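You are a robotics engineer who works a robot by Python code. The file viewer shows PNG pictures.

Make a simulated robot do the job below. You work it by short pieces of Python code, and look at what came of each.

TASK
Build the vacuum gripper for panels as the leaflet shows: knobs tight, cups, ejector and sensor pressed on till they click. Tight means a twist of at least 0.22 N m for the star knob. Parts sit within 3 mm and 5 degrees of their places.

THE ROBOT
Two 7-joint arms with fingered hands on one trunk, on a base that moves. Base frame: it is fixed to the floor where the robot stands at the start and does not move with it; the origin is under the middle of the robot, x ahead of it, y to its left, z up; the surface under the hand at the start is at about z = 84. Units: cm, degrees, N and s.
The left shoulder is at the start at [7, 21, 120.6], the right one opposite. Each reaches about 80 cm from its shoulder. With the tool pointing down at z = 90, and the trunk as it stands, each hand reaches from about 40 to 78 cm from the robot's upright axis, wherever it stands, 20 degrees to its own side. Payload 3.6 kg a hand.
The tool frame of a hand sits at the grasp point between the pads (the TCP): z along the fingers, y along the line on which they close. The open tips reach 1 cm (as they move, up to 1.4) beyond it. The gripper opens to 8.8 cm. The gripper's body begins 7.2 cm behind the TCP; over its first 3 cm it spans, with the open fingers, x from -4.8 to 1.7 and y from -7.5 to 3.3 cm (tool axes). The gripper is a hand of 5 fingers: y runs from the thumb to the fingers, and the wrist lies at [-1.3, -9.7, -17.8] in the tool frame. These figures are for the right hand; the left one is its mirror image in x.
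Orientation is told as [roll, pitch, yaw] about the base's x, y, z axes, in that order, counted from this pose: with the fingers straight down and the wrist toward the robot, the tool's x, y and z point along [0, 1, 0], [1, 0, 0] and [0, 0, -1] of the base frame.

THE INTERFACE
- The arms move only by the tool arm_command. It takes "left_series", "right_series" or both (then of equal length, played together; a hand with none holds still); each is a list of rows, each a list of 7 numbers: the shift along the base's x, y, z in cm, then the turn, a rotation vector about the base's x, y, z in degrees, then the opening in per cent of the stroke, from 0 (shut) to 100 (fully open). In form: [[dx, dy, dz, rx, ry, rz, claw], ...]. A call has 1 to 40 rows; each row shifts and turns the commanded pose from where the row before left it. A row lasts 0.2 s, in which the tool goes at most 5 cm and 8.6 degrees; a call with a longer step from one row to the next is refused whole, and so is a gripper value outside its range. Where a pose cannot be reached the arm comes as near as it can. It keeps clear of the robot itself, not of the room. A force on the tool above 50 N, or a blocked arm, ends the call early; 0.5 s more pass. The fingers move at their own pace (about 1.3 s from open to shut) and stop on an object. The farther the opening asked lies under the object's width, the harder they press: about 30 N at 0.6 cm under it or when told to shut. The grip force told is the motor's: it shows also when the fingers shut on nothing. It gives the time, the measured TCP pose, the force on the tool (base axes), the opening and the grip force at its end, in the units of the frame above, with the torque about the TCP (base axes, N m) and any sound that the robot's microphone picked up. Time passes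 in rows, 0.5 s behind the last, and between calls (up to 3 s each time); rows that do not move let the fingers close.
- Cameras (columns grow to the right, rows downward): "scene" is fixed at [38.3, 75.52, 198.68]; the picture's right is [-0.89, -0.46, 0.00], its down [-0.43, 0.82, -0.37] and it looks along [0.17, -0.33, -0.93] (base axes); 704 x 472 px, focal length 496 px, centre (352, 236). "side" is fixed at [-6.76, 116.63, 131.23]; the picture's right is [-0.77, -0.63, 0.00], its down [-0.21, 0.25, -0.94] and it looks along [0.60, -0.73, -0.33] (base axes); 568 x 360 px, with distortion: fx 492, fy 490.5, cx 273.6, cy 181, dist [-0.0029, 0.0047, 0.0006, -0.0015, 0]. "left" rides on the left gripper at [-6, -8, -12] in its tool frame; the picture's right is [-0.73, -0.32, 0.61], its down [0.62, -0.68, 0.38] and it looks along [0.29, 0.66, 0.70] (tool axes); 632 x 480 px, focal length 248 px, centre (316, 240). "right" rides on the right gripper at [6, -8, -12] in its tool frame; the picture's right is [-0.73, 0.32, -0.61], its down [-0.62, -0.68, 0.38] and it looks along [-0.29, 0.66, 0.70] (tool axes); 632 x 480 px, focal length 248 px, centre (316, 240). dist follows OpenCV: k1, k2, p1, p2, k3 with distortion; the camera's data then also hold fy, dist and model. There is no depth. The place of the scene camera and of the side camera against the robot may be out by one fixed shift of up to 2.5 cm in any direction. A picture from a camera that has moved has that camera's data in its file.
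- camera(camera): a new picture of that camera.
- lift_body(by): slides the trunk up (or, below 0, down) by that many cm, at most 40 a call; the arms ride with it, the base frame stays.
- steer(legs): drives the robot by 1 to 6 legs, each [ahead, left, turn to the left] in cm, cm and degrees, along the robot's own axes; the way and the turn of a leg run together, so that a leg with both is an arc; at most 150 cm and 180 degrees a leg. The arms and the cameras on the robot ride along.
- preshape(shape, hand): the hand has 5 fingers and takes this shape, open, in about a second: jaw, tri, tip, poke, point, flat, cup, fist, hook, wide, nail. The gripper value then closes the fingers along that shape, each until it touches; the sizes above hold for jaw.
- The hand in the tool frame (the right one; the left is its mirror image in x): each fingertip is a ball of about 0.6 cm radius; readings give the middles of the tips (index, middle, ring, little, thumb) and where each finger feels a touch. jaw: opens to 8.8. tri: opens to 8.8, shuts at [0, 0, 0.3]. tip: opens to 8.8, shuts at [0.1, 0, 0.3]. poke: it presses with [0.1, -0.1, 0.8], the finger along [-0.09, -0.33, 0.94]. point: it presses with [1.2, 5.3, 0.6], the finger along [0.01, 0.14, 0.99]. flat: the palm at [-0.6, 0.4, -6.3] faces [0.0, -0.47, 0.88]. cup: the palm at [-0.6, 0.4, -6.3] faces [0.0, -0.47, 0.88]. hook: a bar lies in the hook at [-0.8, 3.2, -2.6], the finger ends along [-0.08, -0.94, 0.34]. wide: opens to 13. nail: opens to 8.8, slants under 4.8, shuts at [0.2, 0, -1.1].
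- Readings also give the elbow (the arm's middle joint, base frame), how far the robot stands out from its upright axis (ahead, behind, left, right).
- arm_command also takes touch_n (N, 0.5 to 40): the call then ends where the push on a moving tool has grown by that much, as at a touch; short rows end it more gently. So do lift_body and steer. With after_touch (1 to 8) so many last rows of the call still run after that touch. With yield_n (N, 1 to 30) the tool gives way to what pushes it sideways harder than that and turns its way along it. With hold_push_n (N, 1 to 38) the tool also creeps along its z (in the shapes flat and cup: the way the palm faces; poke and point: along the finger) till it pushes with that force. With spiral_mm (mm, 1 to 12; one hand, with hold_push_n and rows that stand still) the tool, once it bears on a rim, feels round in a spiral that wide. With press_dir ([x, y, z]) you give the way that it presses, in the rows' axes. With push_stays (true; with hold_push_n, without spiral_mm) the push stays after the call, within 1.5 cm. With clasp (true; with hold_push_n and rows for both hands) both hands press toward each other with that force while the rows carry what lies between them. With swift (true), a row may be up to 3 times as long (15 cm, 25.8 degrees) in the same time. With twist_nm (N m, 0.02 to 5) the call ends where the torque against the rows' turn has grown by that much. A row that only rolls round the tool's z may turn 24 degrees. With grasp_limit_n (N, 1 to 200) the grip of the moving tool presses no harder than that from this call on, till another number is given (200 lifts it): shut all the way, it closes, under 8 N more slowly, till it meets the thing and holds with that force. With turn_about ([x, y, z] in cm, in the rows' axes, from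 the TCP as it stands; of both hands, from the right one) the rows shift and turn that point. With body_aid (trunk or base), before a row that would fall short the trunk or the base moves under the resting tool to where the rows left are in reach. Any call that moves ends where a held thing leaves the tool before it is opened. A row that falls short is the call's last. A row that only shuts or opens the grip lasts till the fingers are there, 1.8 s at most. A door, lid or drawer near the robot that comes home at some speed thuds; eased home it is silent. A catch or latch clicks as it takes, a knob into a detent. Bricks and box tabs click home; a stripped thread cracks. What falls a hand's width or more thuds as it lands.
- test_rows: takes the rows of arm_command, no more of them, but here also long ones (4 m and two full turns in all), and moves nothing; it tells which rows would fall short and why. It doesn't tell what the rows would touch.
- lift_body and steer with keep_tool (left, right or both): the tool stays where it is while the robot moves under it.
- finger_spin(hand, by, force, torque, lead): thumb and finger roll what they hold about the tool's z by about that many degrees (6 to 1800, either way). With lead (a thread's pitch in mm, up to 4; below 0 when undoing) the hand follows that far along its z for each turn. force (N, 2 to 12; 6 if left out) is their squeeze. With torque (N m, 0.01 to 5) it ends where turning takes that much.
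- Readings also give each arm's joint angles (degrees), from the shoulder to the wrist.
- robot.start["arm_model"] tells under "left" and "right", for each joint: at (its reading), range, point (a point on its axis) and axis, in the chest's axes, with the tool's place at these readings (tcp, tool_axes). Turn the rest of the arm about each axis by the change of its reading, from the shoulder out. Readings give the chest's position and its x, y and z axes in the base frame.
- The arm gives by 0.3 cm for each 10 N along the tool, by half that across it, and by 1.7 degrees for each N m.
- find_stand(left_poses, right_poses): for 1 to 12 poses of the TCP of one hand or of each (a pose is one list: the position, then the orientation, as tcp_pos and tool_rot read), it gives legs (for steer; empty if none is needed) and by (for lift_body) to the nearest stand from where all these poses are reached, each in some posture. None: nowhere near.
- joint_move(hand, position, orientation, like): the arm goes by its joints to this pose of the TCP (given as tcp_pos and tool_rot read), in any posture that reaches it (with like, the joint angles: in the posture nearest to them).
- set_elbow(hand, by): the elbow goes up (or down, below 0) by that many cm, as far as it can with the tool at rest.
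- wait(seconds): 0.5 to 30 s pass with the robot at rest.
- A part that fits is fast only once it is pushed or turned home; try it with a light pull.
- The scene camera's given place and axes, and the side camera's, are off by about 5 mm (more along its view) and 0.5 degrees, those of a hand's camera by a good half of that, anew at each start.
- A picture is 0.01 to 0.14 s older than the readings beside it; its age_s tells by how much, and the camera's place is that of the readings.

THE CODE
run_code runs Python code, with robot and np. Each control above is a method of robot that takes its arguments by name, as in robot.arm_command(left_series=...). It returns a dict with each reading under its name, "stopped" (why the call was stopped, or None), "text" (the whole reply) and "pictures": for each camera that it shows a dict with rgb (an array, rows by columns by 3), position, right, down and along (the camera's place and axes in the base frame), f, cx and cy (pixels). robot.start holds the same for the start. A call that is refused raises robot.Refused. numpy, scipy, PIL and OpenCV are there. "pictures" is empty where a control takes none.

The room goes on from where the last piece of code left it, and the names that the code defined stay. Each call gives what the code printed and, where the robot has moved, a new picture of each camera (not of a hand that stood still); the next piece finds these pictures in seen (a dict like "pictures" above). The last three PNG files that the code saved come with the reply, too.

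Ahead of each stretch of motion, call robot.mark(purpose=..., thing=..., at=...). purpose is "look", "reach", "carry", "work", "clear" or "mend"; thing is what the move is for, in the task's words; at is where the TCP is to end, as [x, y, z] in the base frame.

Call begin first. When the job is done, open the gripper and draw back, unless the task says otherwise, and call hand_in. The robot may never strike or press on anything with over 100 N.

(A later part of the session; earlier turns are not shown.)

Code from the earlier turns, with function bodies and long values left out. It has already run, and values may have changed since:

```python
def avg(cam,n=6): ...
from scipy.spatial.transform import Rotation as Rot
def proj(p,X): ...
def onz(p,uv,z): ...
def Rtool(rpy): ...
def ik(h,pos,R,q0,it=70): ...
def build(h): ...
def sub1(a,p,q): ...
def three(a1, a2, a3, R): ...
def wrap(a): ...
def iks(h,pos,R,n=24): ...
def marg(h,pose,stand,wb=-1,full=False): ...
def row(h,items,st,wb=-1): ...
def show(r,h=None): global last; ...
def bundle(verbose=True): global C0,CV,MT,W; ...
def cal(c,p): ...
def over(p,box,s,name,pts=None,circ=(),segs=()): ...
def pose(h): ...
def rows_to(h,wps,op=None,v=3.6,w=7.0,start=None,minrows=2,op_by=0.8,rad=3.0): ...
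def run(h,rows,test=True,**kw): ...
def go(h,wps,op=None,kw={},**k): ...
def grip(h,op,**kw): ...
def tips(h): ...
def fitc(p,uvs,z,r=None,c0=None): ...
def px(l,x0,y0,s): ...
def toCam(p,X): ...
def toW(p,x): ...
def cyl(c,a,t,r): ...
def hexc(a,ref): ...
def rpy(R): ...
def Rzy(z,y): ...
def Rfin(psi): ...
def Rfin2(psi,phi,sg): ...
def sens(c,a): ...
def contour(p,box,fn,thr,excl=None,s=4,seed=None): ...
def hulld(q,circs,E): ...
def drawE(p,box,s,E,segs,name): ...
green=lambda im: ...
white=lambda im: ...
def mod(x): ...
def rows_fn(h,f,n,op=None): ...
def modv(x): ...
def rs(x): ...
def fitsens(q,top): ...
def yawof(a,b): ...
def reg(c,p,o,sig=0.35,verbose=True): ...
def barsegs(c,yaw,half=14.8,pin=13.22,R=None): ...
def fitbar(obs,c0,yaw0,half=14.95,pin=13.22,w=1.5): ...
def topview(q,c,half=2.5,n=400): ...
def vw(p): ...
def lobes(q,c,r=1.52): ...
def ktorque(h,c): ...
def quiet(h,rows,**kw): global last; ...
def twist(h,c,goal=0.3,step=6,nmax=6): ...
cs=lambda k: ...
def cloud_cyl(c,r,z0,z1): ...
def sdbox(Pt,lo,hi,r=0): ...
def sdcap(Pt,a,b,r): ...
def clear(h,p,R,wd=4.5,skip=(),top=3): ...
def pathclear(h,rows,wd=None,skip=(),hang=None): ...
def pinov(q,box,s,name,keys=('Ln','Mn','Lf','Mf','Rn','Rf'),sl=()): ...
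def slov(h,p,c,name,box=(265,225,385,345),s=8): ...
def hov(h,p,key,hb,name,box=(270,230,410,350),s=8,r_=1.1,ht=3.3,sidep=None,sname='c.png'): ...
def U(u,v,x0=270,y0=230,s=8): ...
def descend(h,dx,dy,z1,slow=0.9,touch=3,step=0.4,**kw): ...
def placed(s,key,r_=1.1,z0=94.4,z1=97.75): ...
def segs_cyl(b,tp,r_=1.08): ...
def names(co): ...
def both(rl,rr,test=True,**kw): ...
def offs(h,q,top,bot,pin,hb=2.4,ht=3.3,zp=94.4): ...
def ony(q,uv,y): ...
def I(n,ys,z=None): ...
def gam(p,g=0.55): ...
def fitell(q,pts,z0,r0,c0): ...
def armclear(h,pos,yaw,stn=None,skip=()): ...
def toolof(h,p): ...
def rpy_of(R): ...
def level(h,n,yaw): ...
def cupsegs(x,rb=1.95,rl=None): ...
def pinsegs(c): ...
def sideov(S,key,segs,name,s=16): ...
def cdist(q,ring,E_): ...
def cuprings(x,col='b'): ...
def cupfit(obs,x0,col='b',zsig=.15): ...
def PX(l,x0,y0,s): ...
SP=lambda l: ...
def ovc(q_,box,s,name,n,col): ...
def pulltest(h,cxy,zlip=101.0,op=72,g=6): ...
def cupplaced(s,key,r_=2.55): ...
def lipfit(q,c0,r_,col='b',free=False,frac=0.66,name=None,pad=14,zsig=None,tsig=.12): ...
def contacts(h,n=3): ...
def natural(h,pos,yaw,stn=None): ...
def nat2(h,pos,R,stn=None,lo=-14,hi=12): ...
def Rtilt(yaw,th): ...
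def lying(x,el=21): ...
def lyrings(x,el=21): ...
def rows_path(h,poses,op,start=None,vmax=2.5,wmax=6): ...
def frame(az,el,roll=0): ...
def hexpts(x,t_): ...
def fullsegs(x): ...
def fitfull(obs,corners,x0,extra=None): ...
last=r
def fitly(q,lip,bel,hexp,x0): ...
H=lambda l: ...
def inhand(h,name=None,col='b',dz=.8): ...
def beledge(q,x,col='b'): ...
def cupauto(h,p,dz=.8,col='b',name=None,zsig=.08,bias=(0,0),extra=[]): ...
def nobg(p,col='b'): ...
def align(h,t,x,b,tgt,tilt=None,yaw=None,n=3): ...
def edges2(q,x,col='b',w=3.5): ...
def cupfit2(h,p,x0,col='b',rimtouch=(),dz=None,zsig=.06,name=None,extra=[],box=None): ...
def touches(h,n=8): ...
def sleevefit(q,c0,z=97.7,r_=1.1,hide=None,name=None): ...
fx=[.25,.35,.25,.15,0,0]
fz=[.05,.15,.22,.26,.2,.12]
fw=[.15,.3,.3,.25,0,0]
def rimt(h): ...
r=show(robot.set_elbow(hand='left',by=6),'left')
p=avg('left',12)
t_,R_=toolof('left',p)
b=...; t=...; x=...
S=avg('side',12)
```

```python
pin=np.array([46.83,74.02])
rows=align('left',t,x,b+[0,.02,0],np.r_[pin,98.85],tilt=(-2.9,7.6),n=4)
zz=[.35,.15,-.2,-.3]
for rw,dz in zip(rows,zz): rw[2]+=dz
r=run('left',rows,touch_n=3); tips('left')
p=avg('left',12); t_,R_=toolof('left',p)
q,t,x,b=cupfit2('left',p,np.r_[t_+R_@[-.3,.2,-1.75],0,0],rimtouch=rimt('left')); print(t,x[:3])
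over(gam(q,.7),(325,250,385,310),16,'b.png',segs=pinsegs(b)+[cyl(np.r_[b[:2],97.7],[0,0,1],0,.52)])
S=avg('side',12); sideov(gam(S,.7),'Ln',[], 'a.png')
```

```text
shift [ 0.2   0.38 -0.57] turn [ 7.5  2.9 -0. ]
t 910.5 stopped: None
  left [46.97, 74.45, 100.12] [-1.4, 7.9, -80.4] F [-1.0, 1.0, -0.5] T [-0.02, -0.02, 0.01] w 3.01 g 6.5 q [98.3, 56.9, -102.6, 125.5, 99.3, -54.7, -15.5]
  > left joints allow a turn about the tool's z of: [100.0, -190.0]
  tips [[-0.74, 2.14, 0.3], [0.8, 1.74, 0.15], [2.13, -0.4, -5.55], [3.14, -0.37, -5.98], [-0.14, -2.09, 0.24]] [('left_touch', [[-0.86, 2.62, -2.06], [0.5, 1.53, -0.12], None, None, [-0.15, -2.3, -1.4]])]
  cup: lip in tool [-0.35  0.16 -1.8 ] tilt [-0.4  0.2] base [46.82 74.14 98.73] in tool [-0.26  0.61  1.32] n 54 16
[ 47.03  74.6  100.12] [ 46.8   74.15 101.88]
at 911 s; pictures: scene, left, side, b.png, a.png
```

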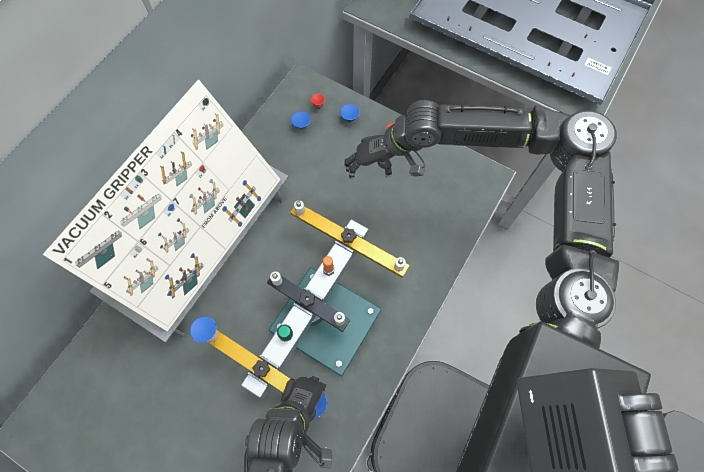

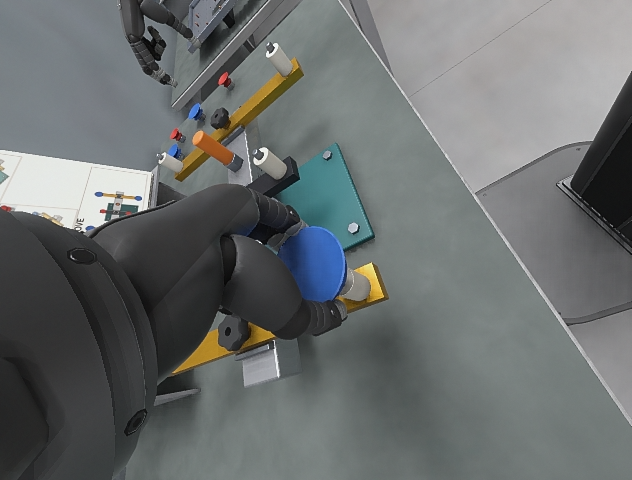

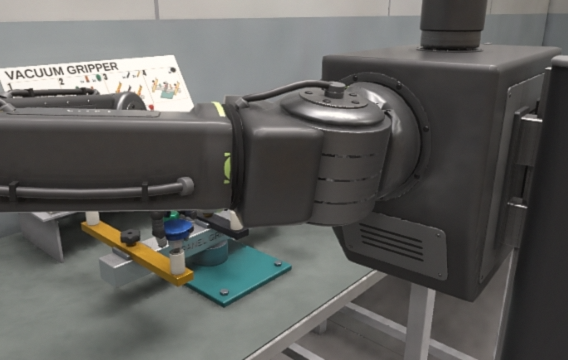

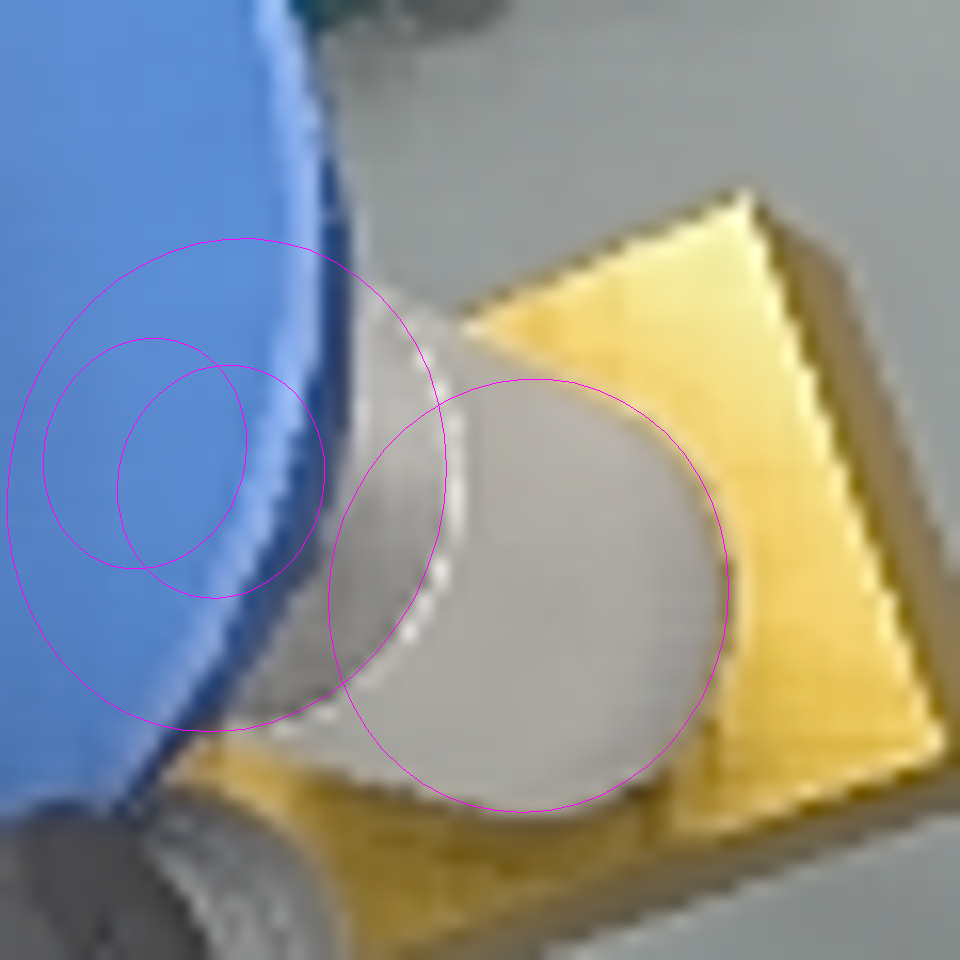

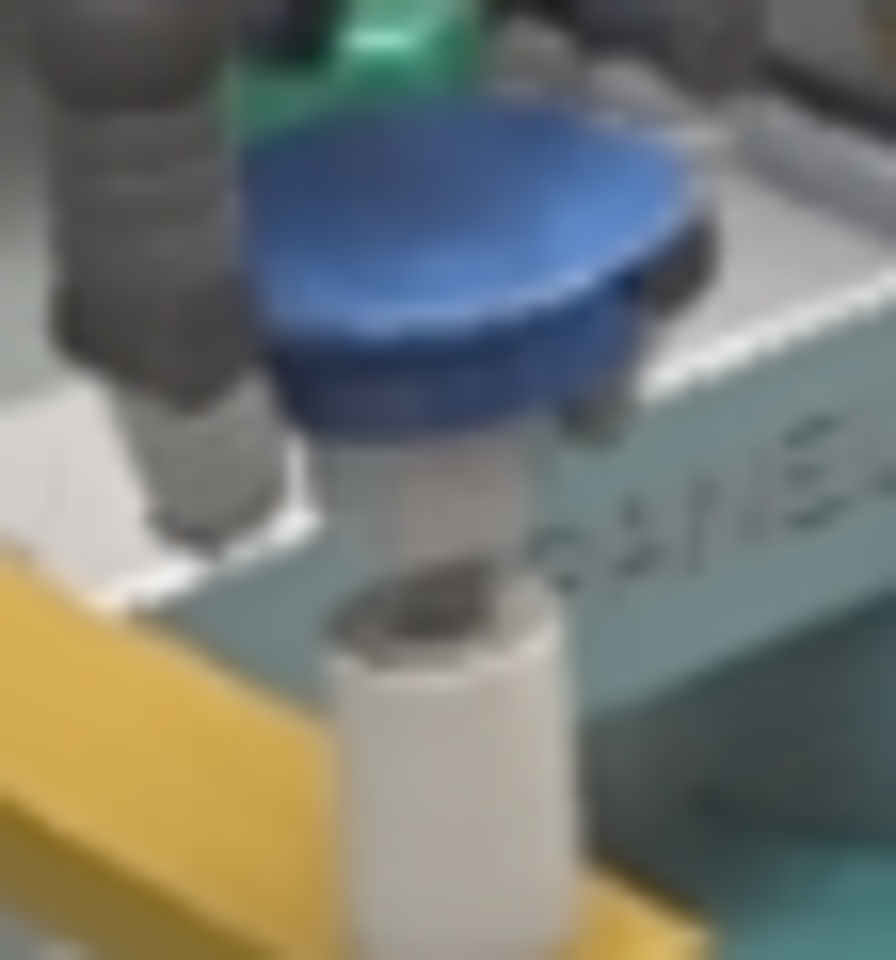

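```python
u0=np.ravel(proj(q,np.r_[b[:2],97.7])); print(onz(q,u0+np.array([16,11])/16,97.7)-b)
rows=[[-.09,.03,-.08,0,0,0,0]]+[[0,0,-.11,0,0,0,0]]*5
r=run('left',rows,touch_n=3); tips('left')
p=avg('left',12); t_,R_=toolof('left',p)
q,t,x,b=cupfit2('left',p,np.r_[t_+R_@[-.3,.2,-1.8],0,0],rimtouch=rimt('left')); print(t,x[:3])
over(gam(q,.7),(325,250,385,310),16,'b.png',segs=pinsegs(b)+[cyl(np.r_[b[:2],97.7],[0,0,1],0,.52)])
S=avg('side',12); sideov(gam(S,.7),'Ln',[], 'a.png')
```

```text
[-0.06  0.08 -1.03]
t 912.5 stopped: stopped in row 6 (left hand): the force on the tool changed by as much as was asked; the commanded pose now lies on the row's line, as far along as the tool got
  left [47.03, 74.45, 99.77] [-1.3, 7.8, -80.3] F [1.4, -0.1, -1.8] T [0.02, 0.04, 0.02] w 3.01 g 5.6 q [97.9, 57.0, -102.9, 125.8, 98.5, -54.3, -15.3]
  > left joints allow a turn about the tool's z of: [100.0, -180.0]
  > stopped in row 6 (left hand): the force on the tool changed by as much as was asked; the commanded pose now lies on the row's line, as far along as the tool got
  tips [[-0.67, 2.09, 0.37], [0.8, 1.74, 0.15], [2.13, -0.4, -5.55], [3.14, -0.37, -5.98], [-0.07, -2.08, 0.21]] [('left_touch', [[-0.77, 2.62, -1.98], [0.51, 1.53, 0.23], None, None, [-0.12, -2.35, -1.32]])]
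  cup: lip in tool [-0.3   0.19 -1.75] tilt [-1.1  0.4] base [46.74 74.01 98.55] in tool [-0.17  0.65  1.36] n 56 14
[46.86 74.5  99.98] [ 46.67  74.03 101.7 ]
at 912 s; pictures: scene, left, side, b.png, a.png
```

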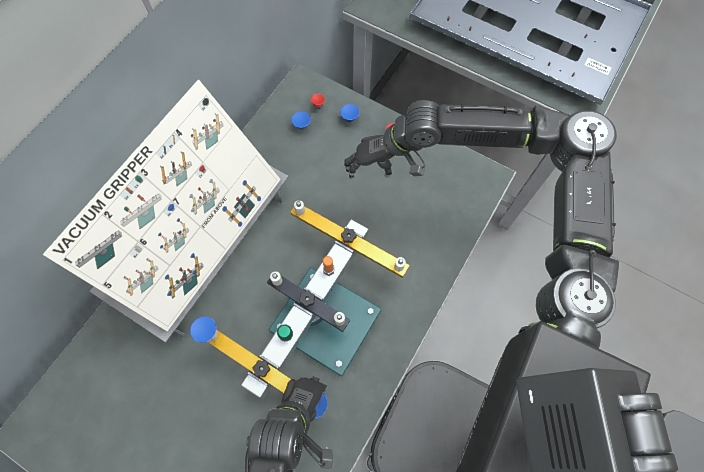

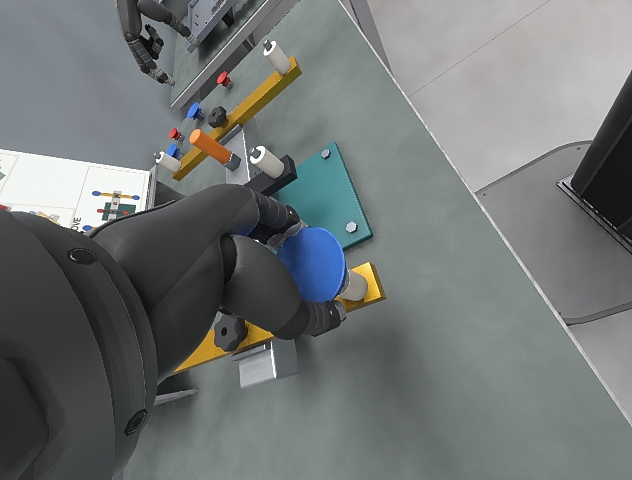

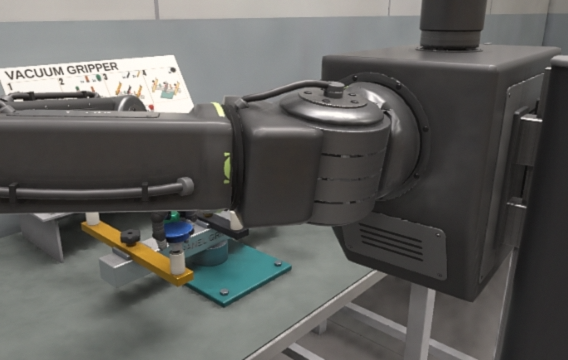

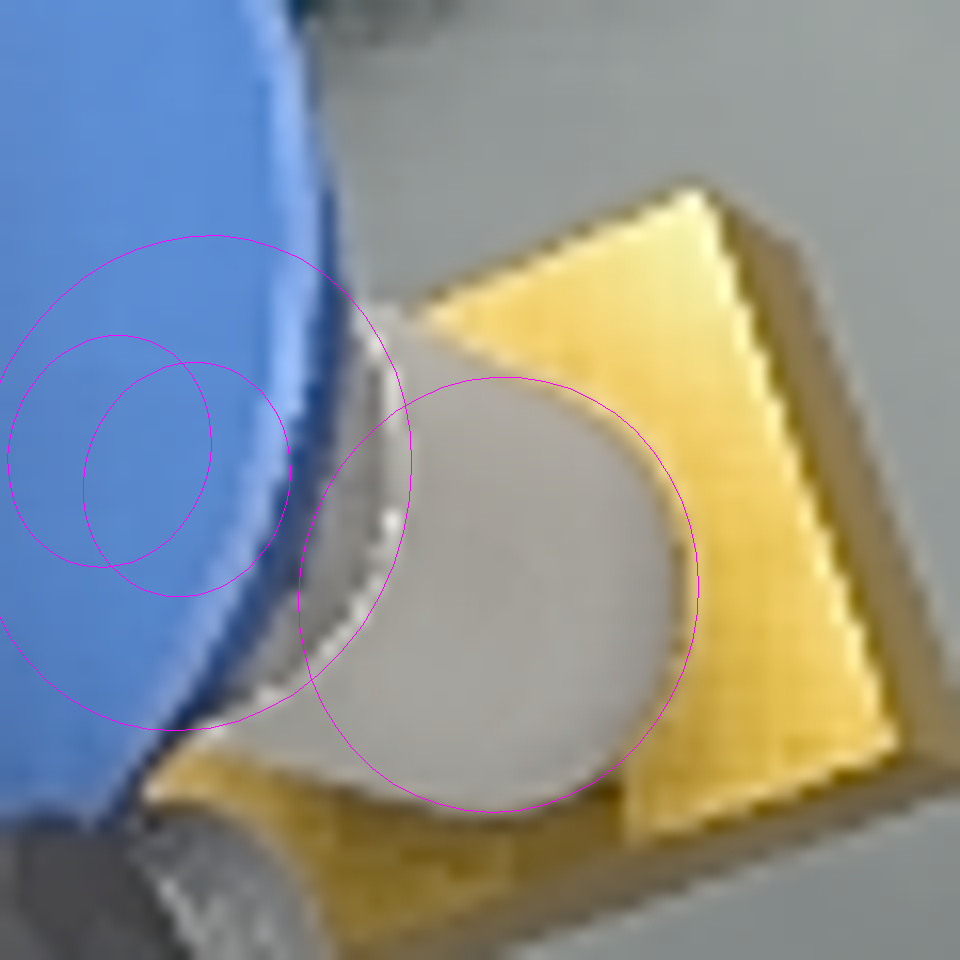

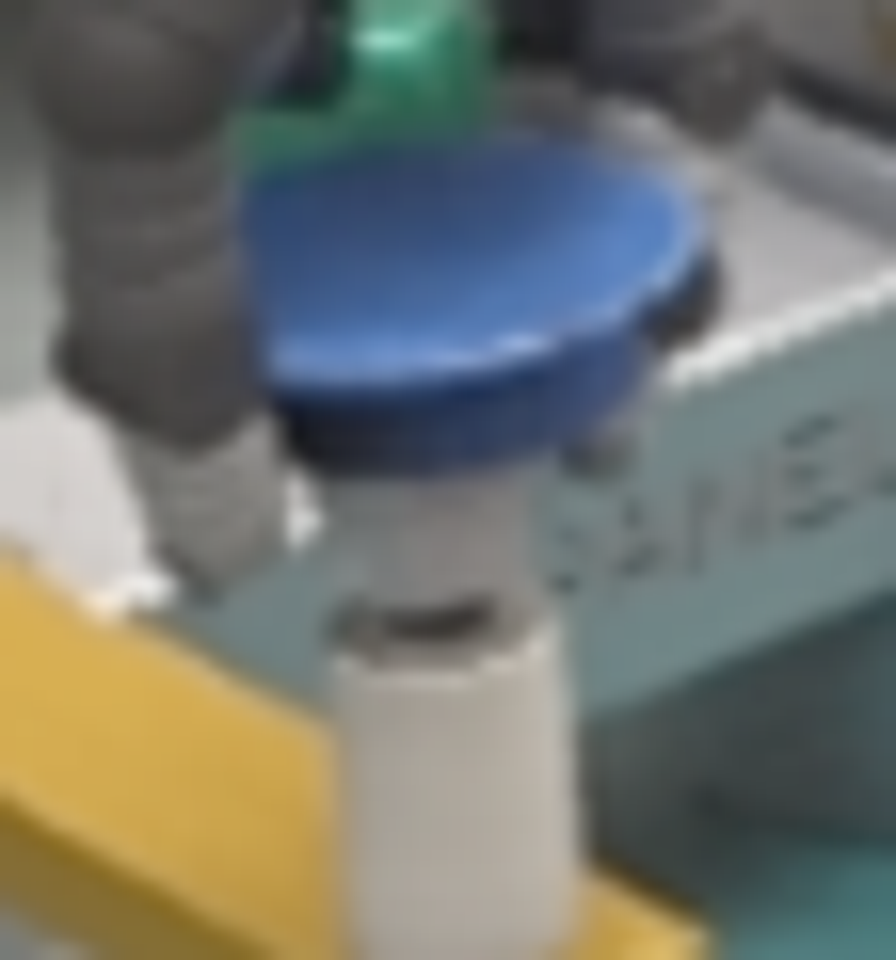

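```python
rows=[[0,0,-.1,0,0,0,0]]*4
r=run('left',rows,touch_n=5); tips('left')
p=avg('left',12); t_,R_=toolof('left',p)
q,t,x,b=cupfit2('left',p,np.r_[t_+R_@[-.3,.2,-1.8],0,0],rimtouch=rimt('left')); print(t,x[:3])
S=avg('side',12); sideov(gam(S,.7),'Ln',[], 'a.png')
```

```text
t 913.7 stopped: None
  left [46.92, 74.57, 99.51] [-1.3, 7.8, -80.3] F [1.0, -0.8, 0.7] T [0.01, -0.05, 0.01] w 3.01 g 5.9 q [97.4, 57.1, -103.1, 125.7, 98.0, -53.9, -15.5]
  > left joints allow a turn about the tool's z of: [100.0, -180.0]
  tips [[-0.67, 2.09, 0.37], [0.8, 1.74, 0.15], [2.13, -0.4, -5.55], [3.14, -0.37, -5.98], [-0.07, -2.08, 0.21]] [('left_touch', [[-0.83, 2.56, -2.12], [0.4, 1.36, 0.41], None, None, [-0.06, -2.36, -1.44]])]
  cup: lip in tool [-0.32  0.15 -1.85] tilt [-0.7  0.6] base [46.66 74.16 98.16] in tool [-0.21  0.62  1.27] n 55 14
[46.83 74.64 99.49] [ 46.62  74.2  101.31]
at 914 s; pictures: scene, left, side, a.png
```

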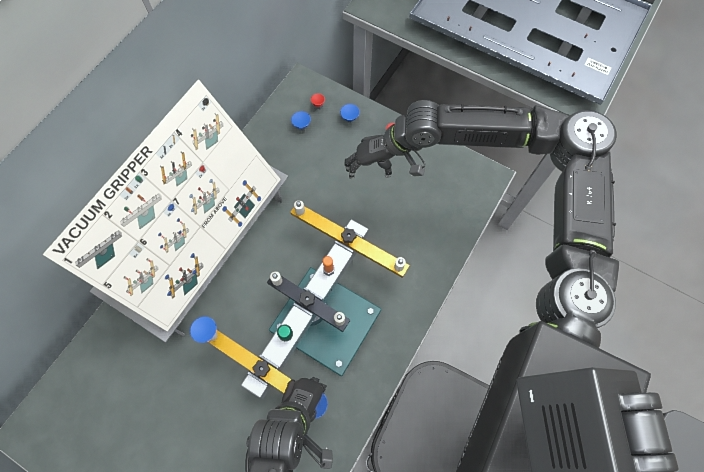

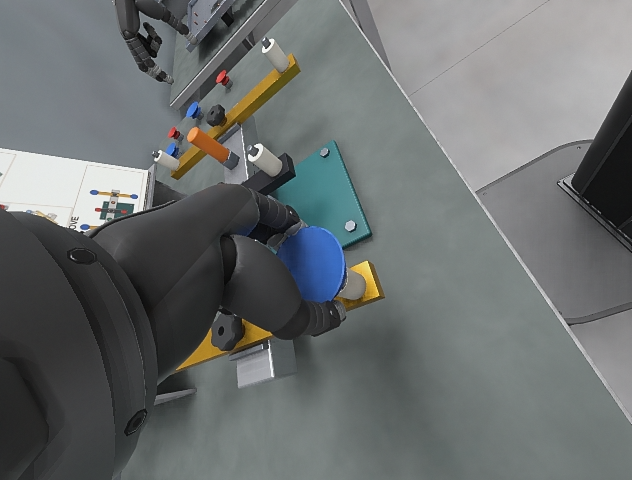

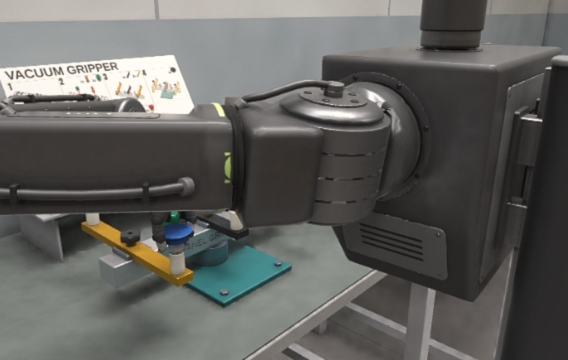

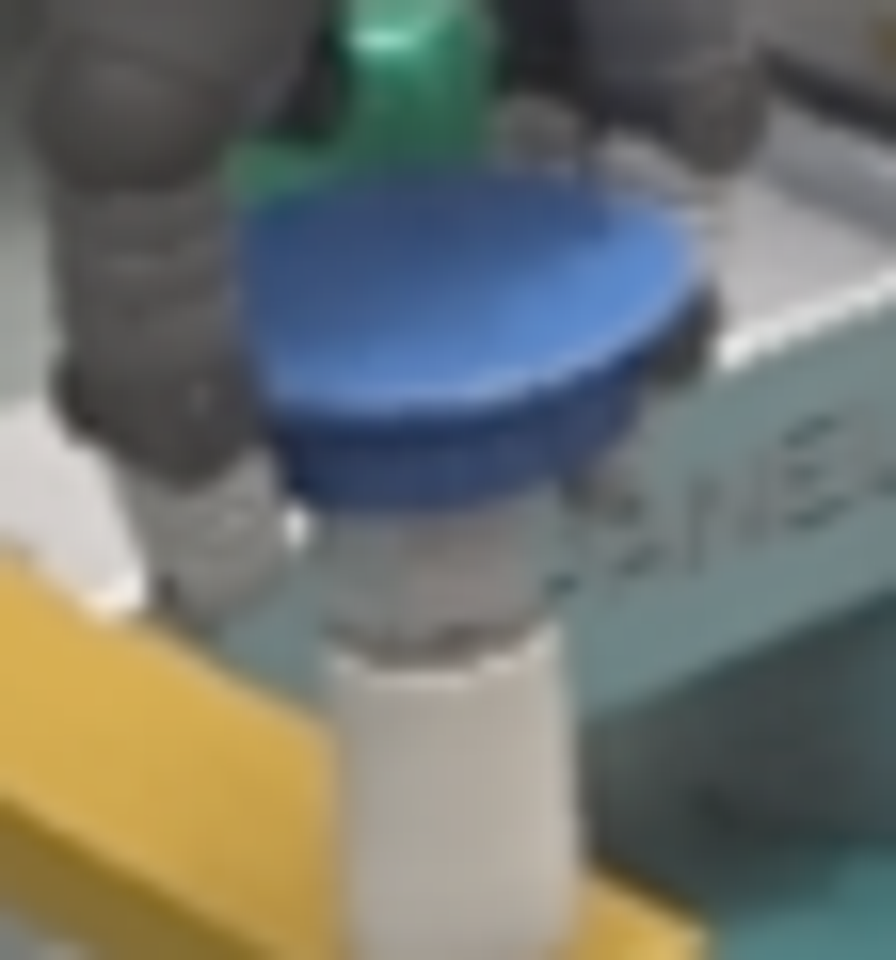

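```python
r=run('left',[[0,0,-.08,0,0,0,0]]*2,touch_n=5); tips('left')
S1=avg('side',12); sideov(gam(S1,.7),'Ln',[], 'a.png')
robot.mark(purpose='clear',thing='blue cup',at=[46.75,74.1,102.7])
r=run('left',[[0,0,0,0,0,0,o] for o in (27,33,39,46,55,66,78,78)],test=False)
S2=avg('side',12); sideov(gam(S2,.7),'Ln',[], 'b.png')
p0,R_=pose('left')
Rl=Rtool([0,0,-80.3]); w=Rot.from_matrix(Rl@R_.T).as_rotvec(degrees=True); d=np.array([46.75,74.08,102.6])-p0
rows=[[float(d[0]*a),float(d[1]*a),float(d[2]*c),*map(float,w*e_),78] for a,c,e_ in zip(fx,fz,fw)]
r=run('left',rows,touch_n=4)
p=avg('left',12); t_,R_=toolof('left',p)
q,t,x,b=cupfit2('left',p,np.r_[46.75,74.05,101.2,0,0],dz=101.2-t_[2],zsig=.15,name='c.png',extra=pinsegs([46.75,74.05])); print(t,x[:3])
```

```text
t 914.7 stopped: None
  left [47.03, 74.52, 99.22] [-1.3, 7.8, -80.3] F [1.3, 0.1, 1.0] T [-0.05, -0.06, 0.0] w 3.02 g 5.4 q [97.1, 57.0, -103.2, 125.7, 97.7, -53.7, -15.4]
  > left joints allow a turn about the tool's z of: [100.0, -180.0]
  tips [[-0.67, 2.09, 0.37], [0.8, 1.74, 0.15], [2.13, -0.4, -5.55], [3.14, -0.37, -5.98], [-0.07, -2.08, 0.21]] [('left_touch', [[-0.85, 2.61, -2.03], [0.43, 1.44, 0.34], None, None, [-0.12, -2.24, -1.36]])]
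t 918.2 stopped: None
  left [47.0, 74.53, 99.2] [-1.3, 7.8, -80.3] F [0.2, 0.0, 0.6] T [0.0, 0.0, -0.01] w 6.74 g 0.1 q [97.1, 57.0, -103.2, 125.6, 97.7, -53.7, -15.4]
  > left joints allow a turn about the tool's z of: [100.0, -180.0]
t 920.2 stopped: None
  left [46.63, 74.04, 102.5] [-0.2, -0.1, -80.4] F [0.2, -0.4, -0.6] T [0.01, 0.02, -0.01] w 6.74 g 0.0 q [97.2, 62.3, -98.8, 128.3, 102.8, -50.4, -19.5]
  > left joints allow a turn about the tool's z of: [140.0, -50.0]
  cup: lip in tool [0.1  0.29 1.75] tilt [-1.   2.1] base [46.71 73.74 97.67] in tool [0.15 0.41 4.9 ] n 94 13
[ 46.52  74.12 102.57] [ 46.65  73.86 100.82]
at 920 s; pictures: scene, left, side, a.png, b.png, c.png
```

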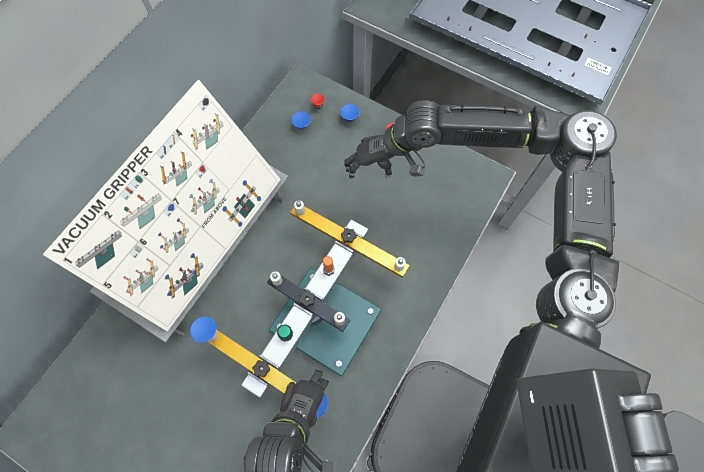

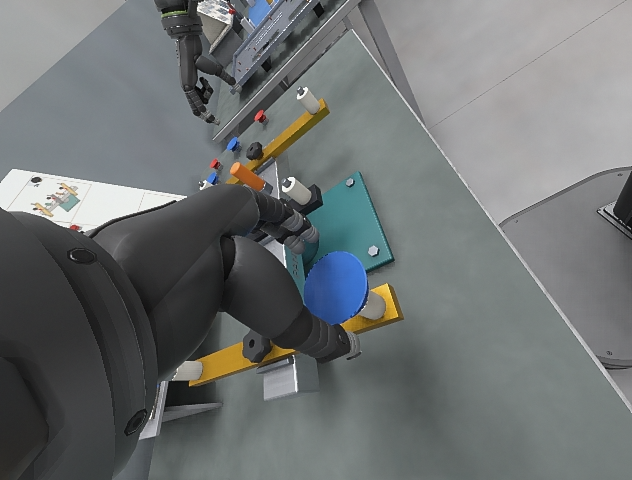

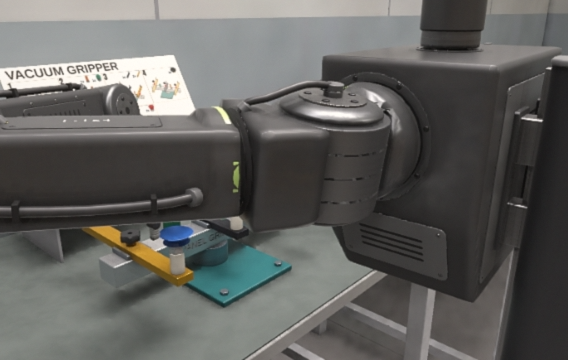

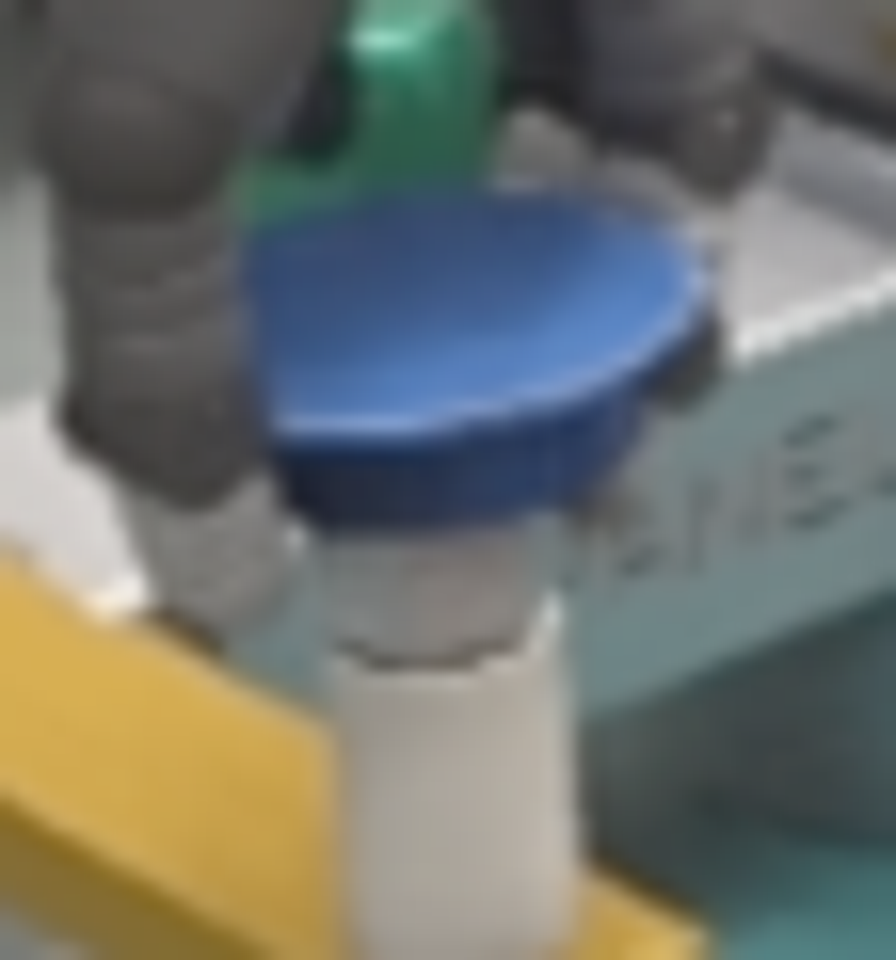

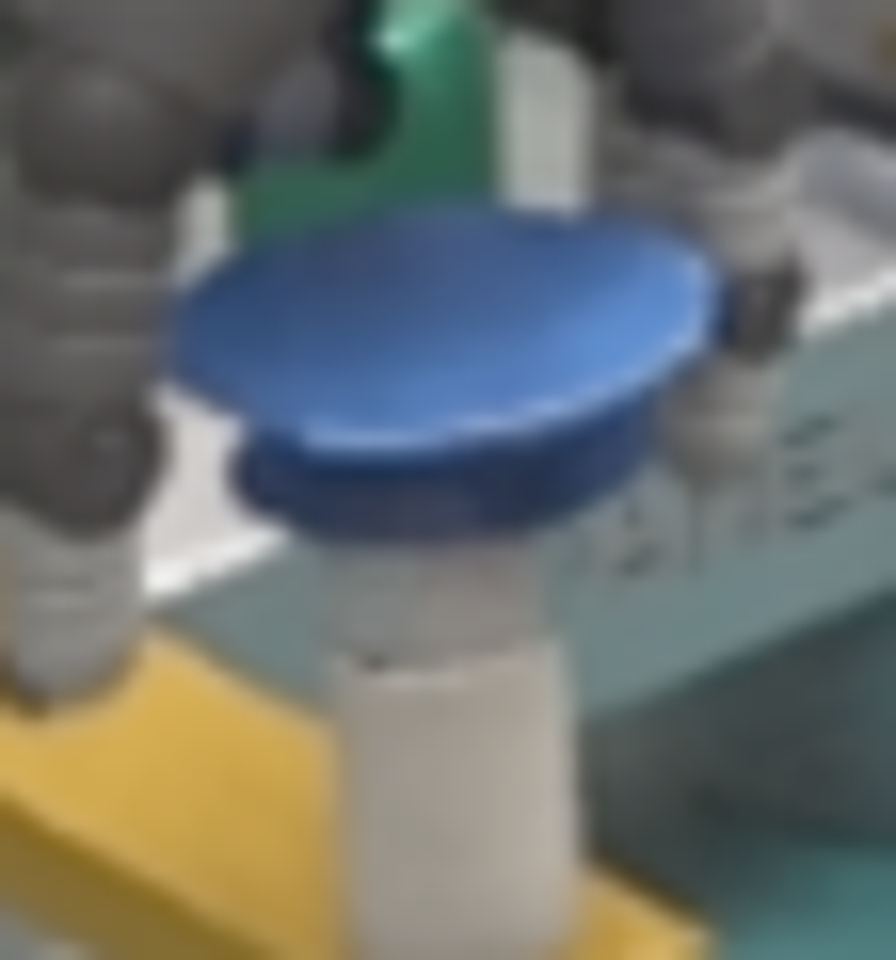

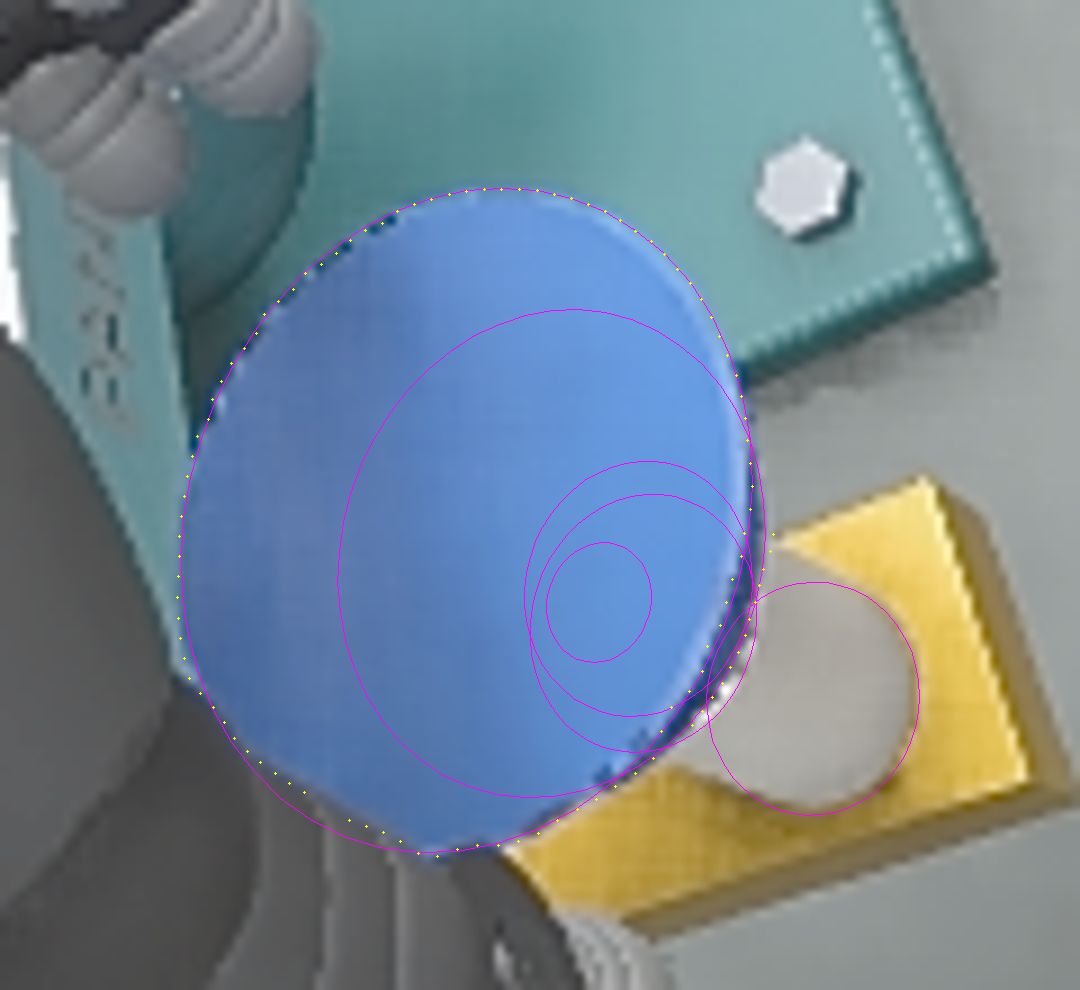

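```python
robot.mark(purpose='work',thing='blue cup',at=[46.75,74.05,101.7])
S3=avg('side',12); sideov(gam(S3,.7),'Ln',[], 'a.png')
r=grip('left',0,grasp_limit_n=12)
rows=[[.12,-.02,-.25,0,0,0,0],[0,0,-.25,0,0,0,0]]+[[0,0,-.12,0,0,0,0]]*14
r=run('left',rows,touch_n=16); tips('left')
S4=avg('side',12); sideov(gam(S4,.7),'Ln',[], 'b.png')
```

```text
t 923.5 stopped: None
  left [46.62, 74.03, 102.51] [-0.3, -0.1, -80.4] F [-0.1, -0.5, 0.1] T [0.03, -0.01, -0.03] w 0.0 g 11.2 q [97.2, 62.3, -98.8, 128.3, 102.9, -50.4, -19.5]
  > left joints allow a turn about the tool's z of: [140.0, -50.0]
t 926.5 stopped: stopped in row 13 (left hand): the force on the tool changed by as much as was asked; the commanded pose now lies on the row's line, as far along as the tool got
  left [46.84, 73.9, 101.83] [-0.2, -0.4, -80.3] F [-0.9, -0.1, 1.6] T [0.03, 0.02, 0.0] w 0.0 g 11.2 q [95.8, 62.0, -98.8, 127.9, 101.9, -49.5, -19.8]
  > left joints allow a turn about the tool's z of: [150.0, -50.0]
  > stopped in row 13 (left hand): the force on the tool changed by as much as was asked; the commanded pose now lies on the row's line, as far along as the tool got
  tips [[-0.67, 0.07, 0.28], [0.59, -0.09, 0.22], [2.13, -0.31, -5.46], [3.12, -0.37, -5.92], [-0.12, -0.27, 0.02]] []
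at 927 s; pictures: scene, left, side, a.png, b.png
```

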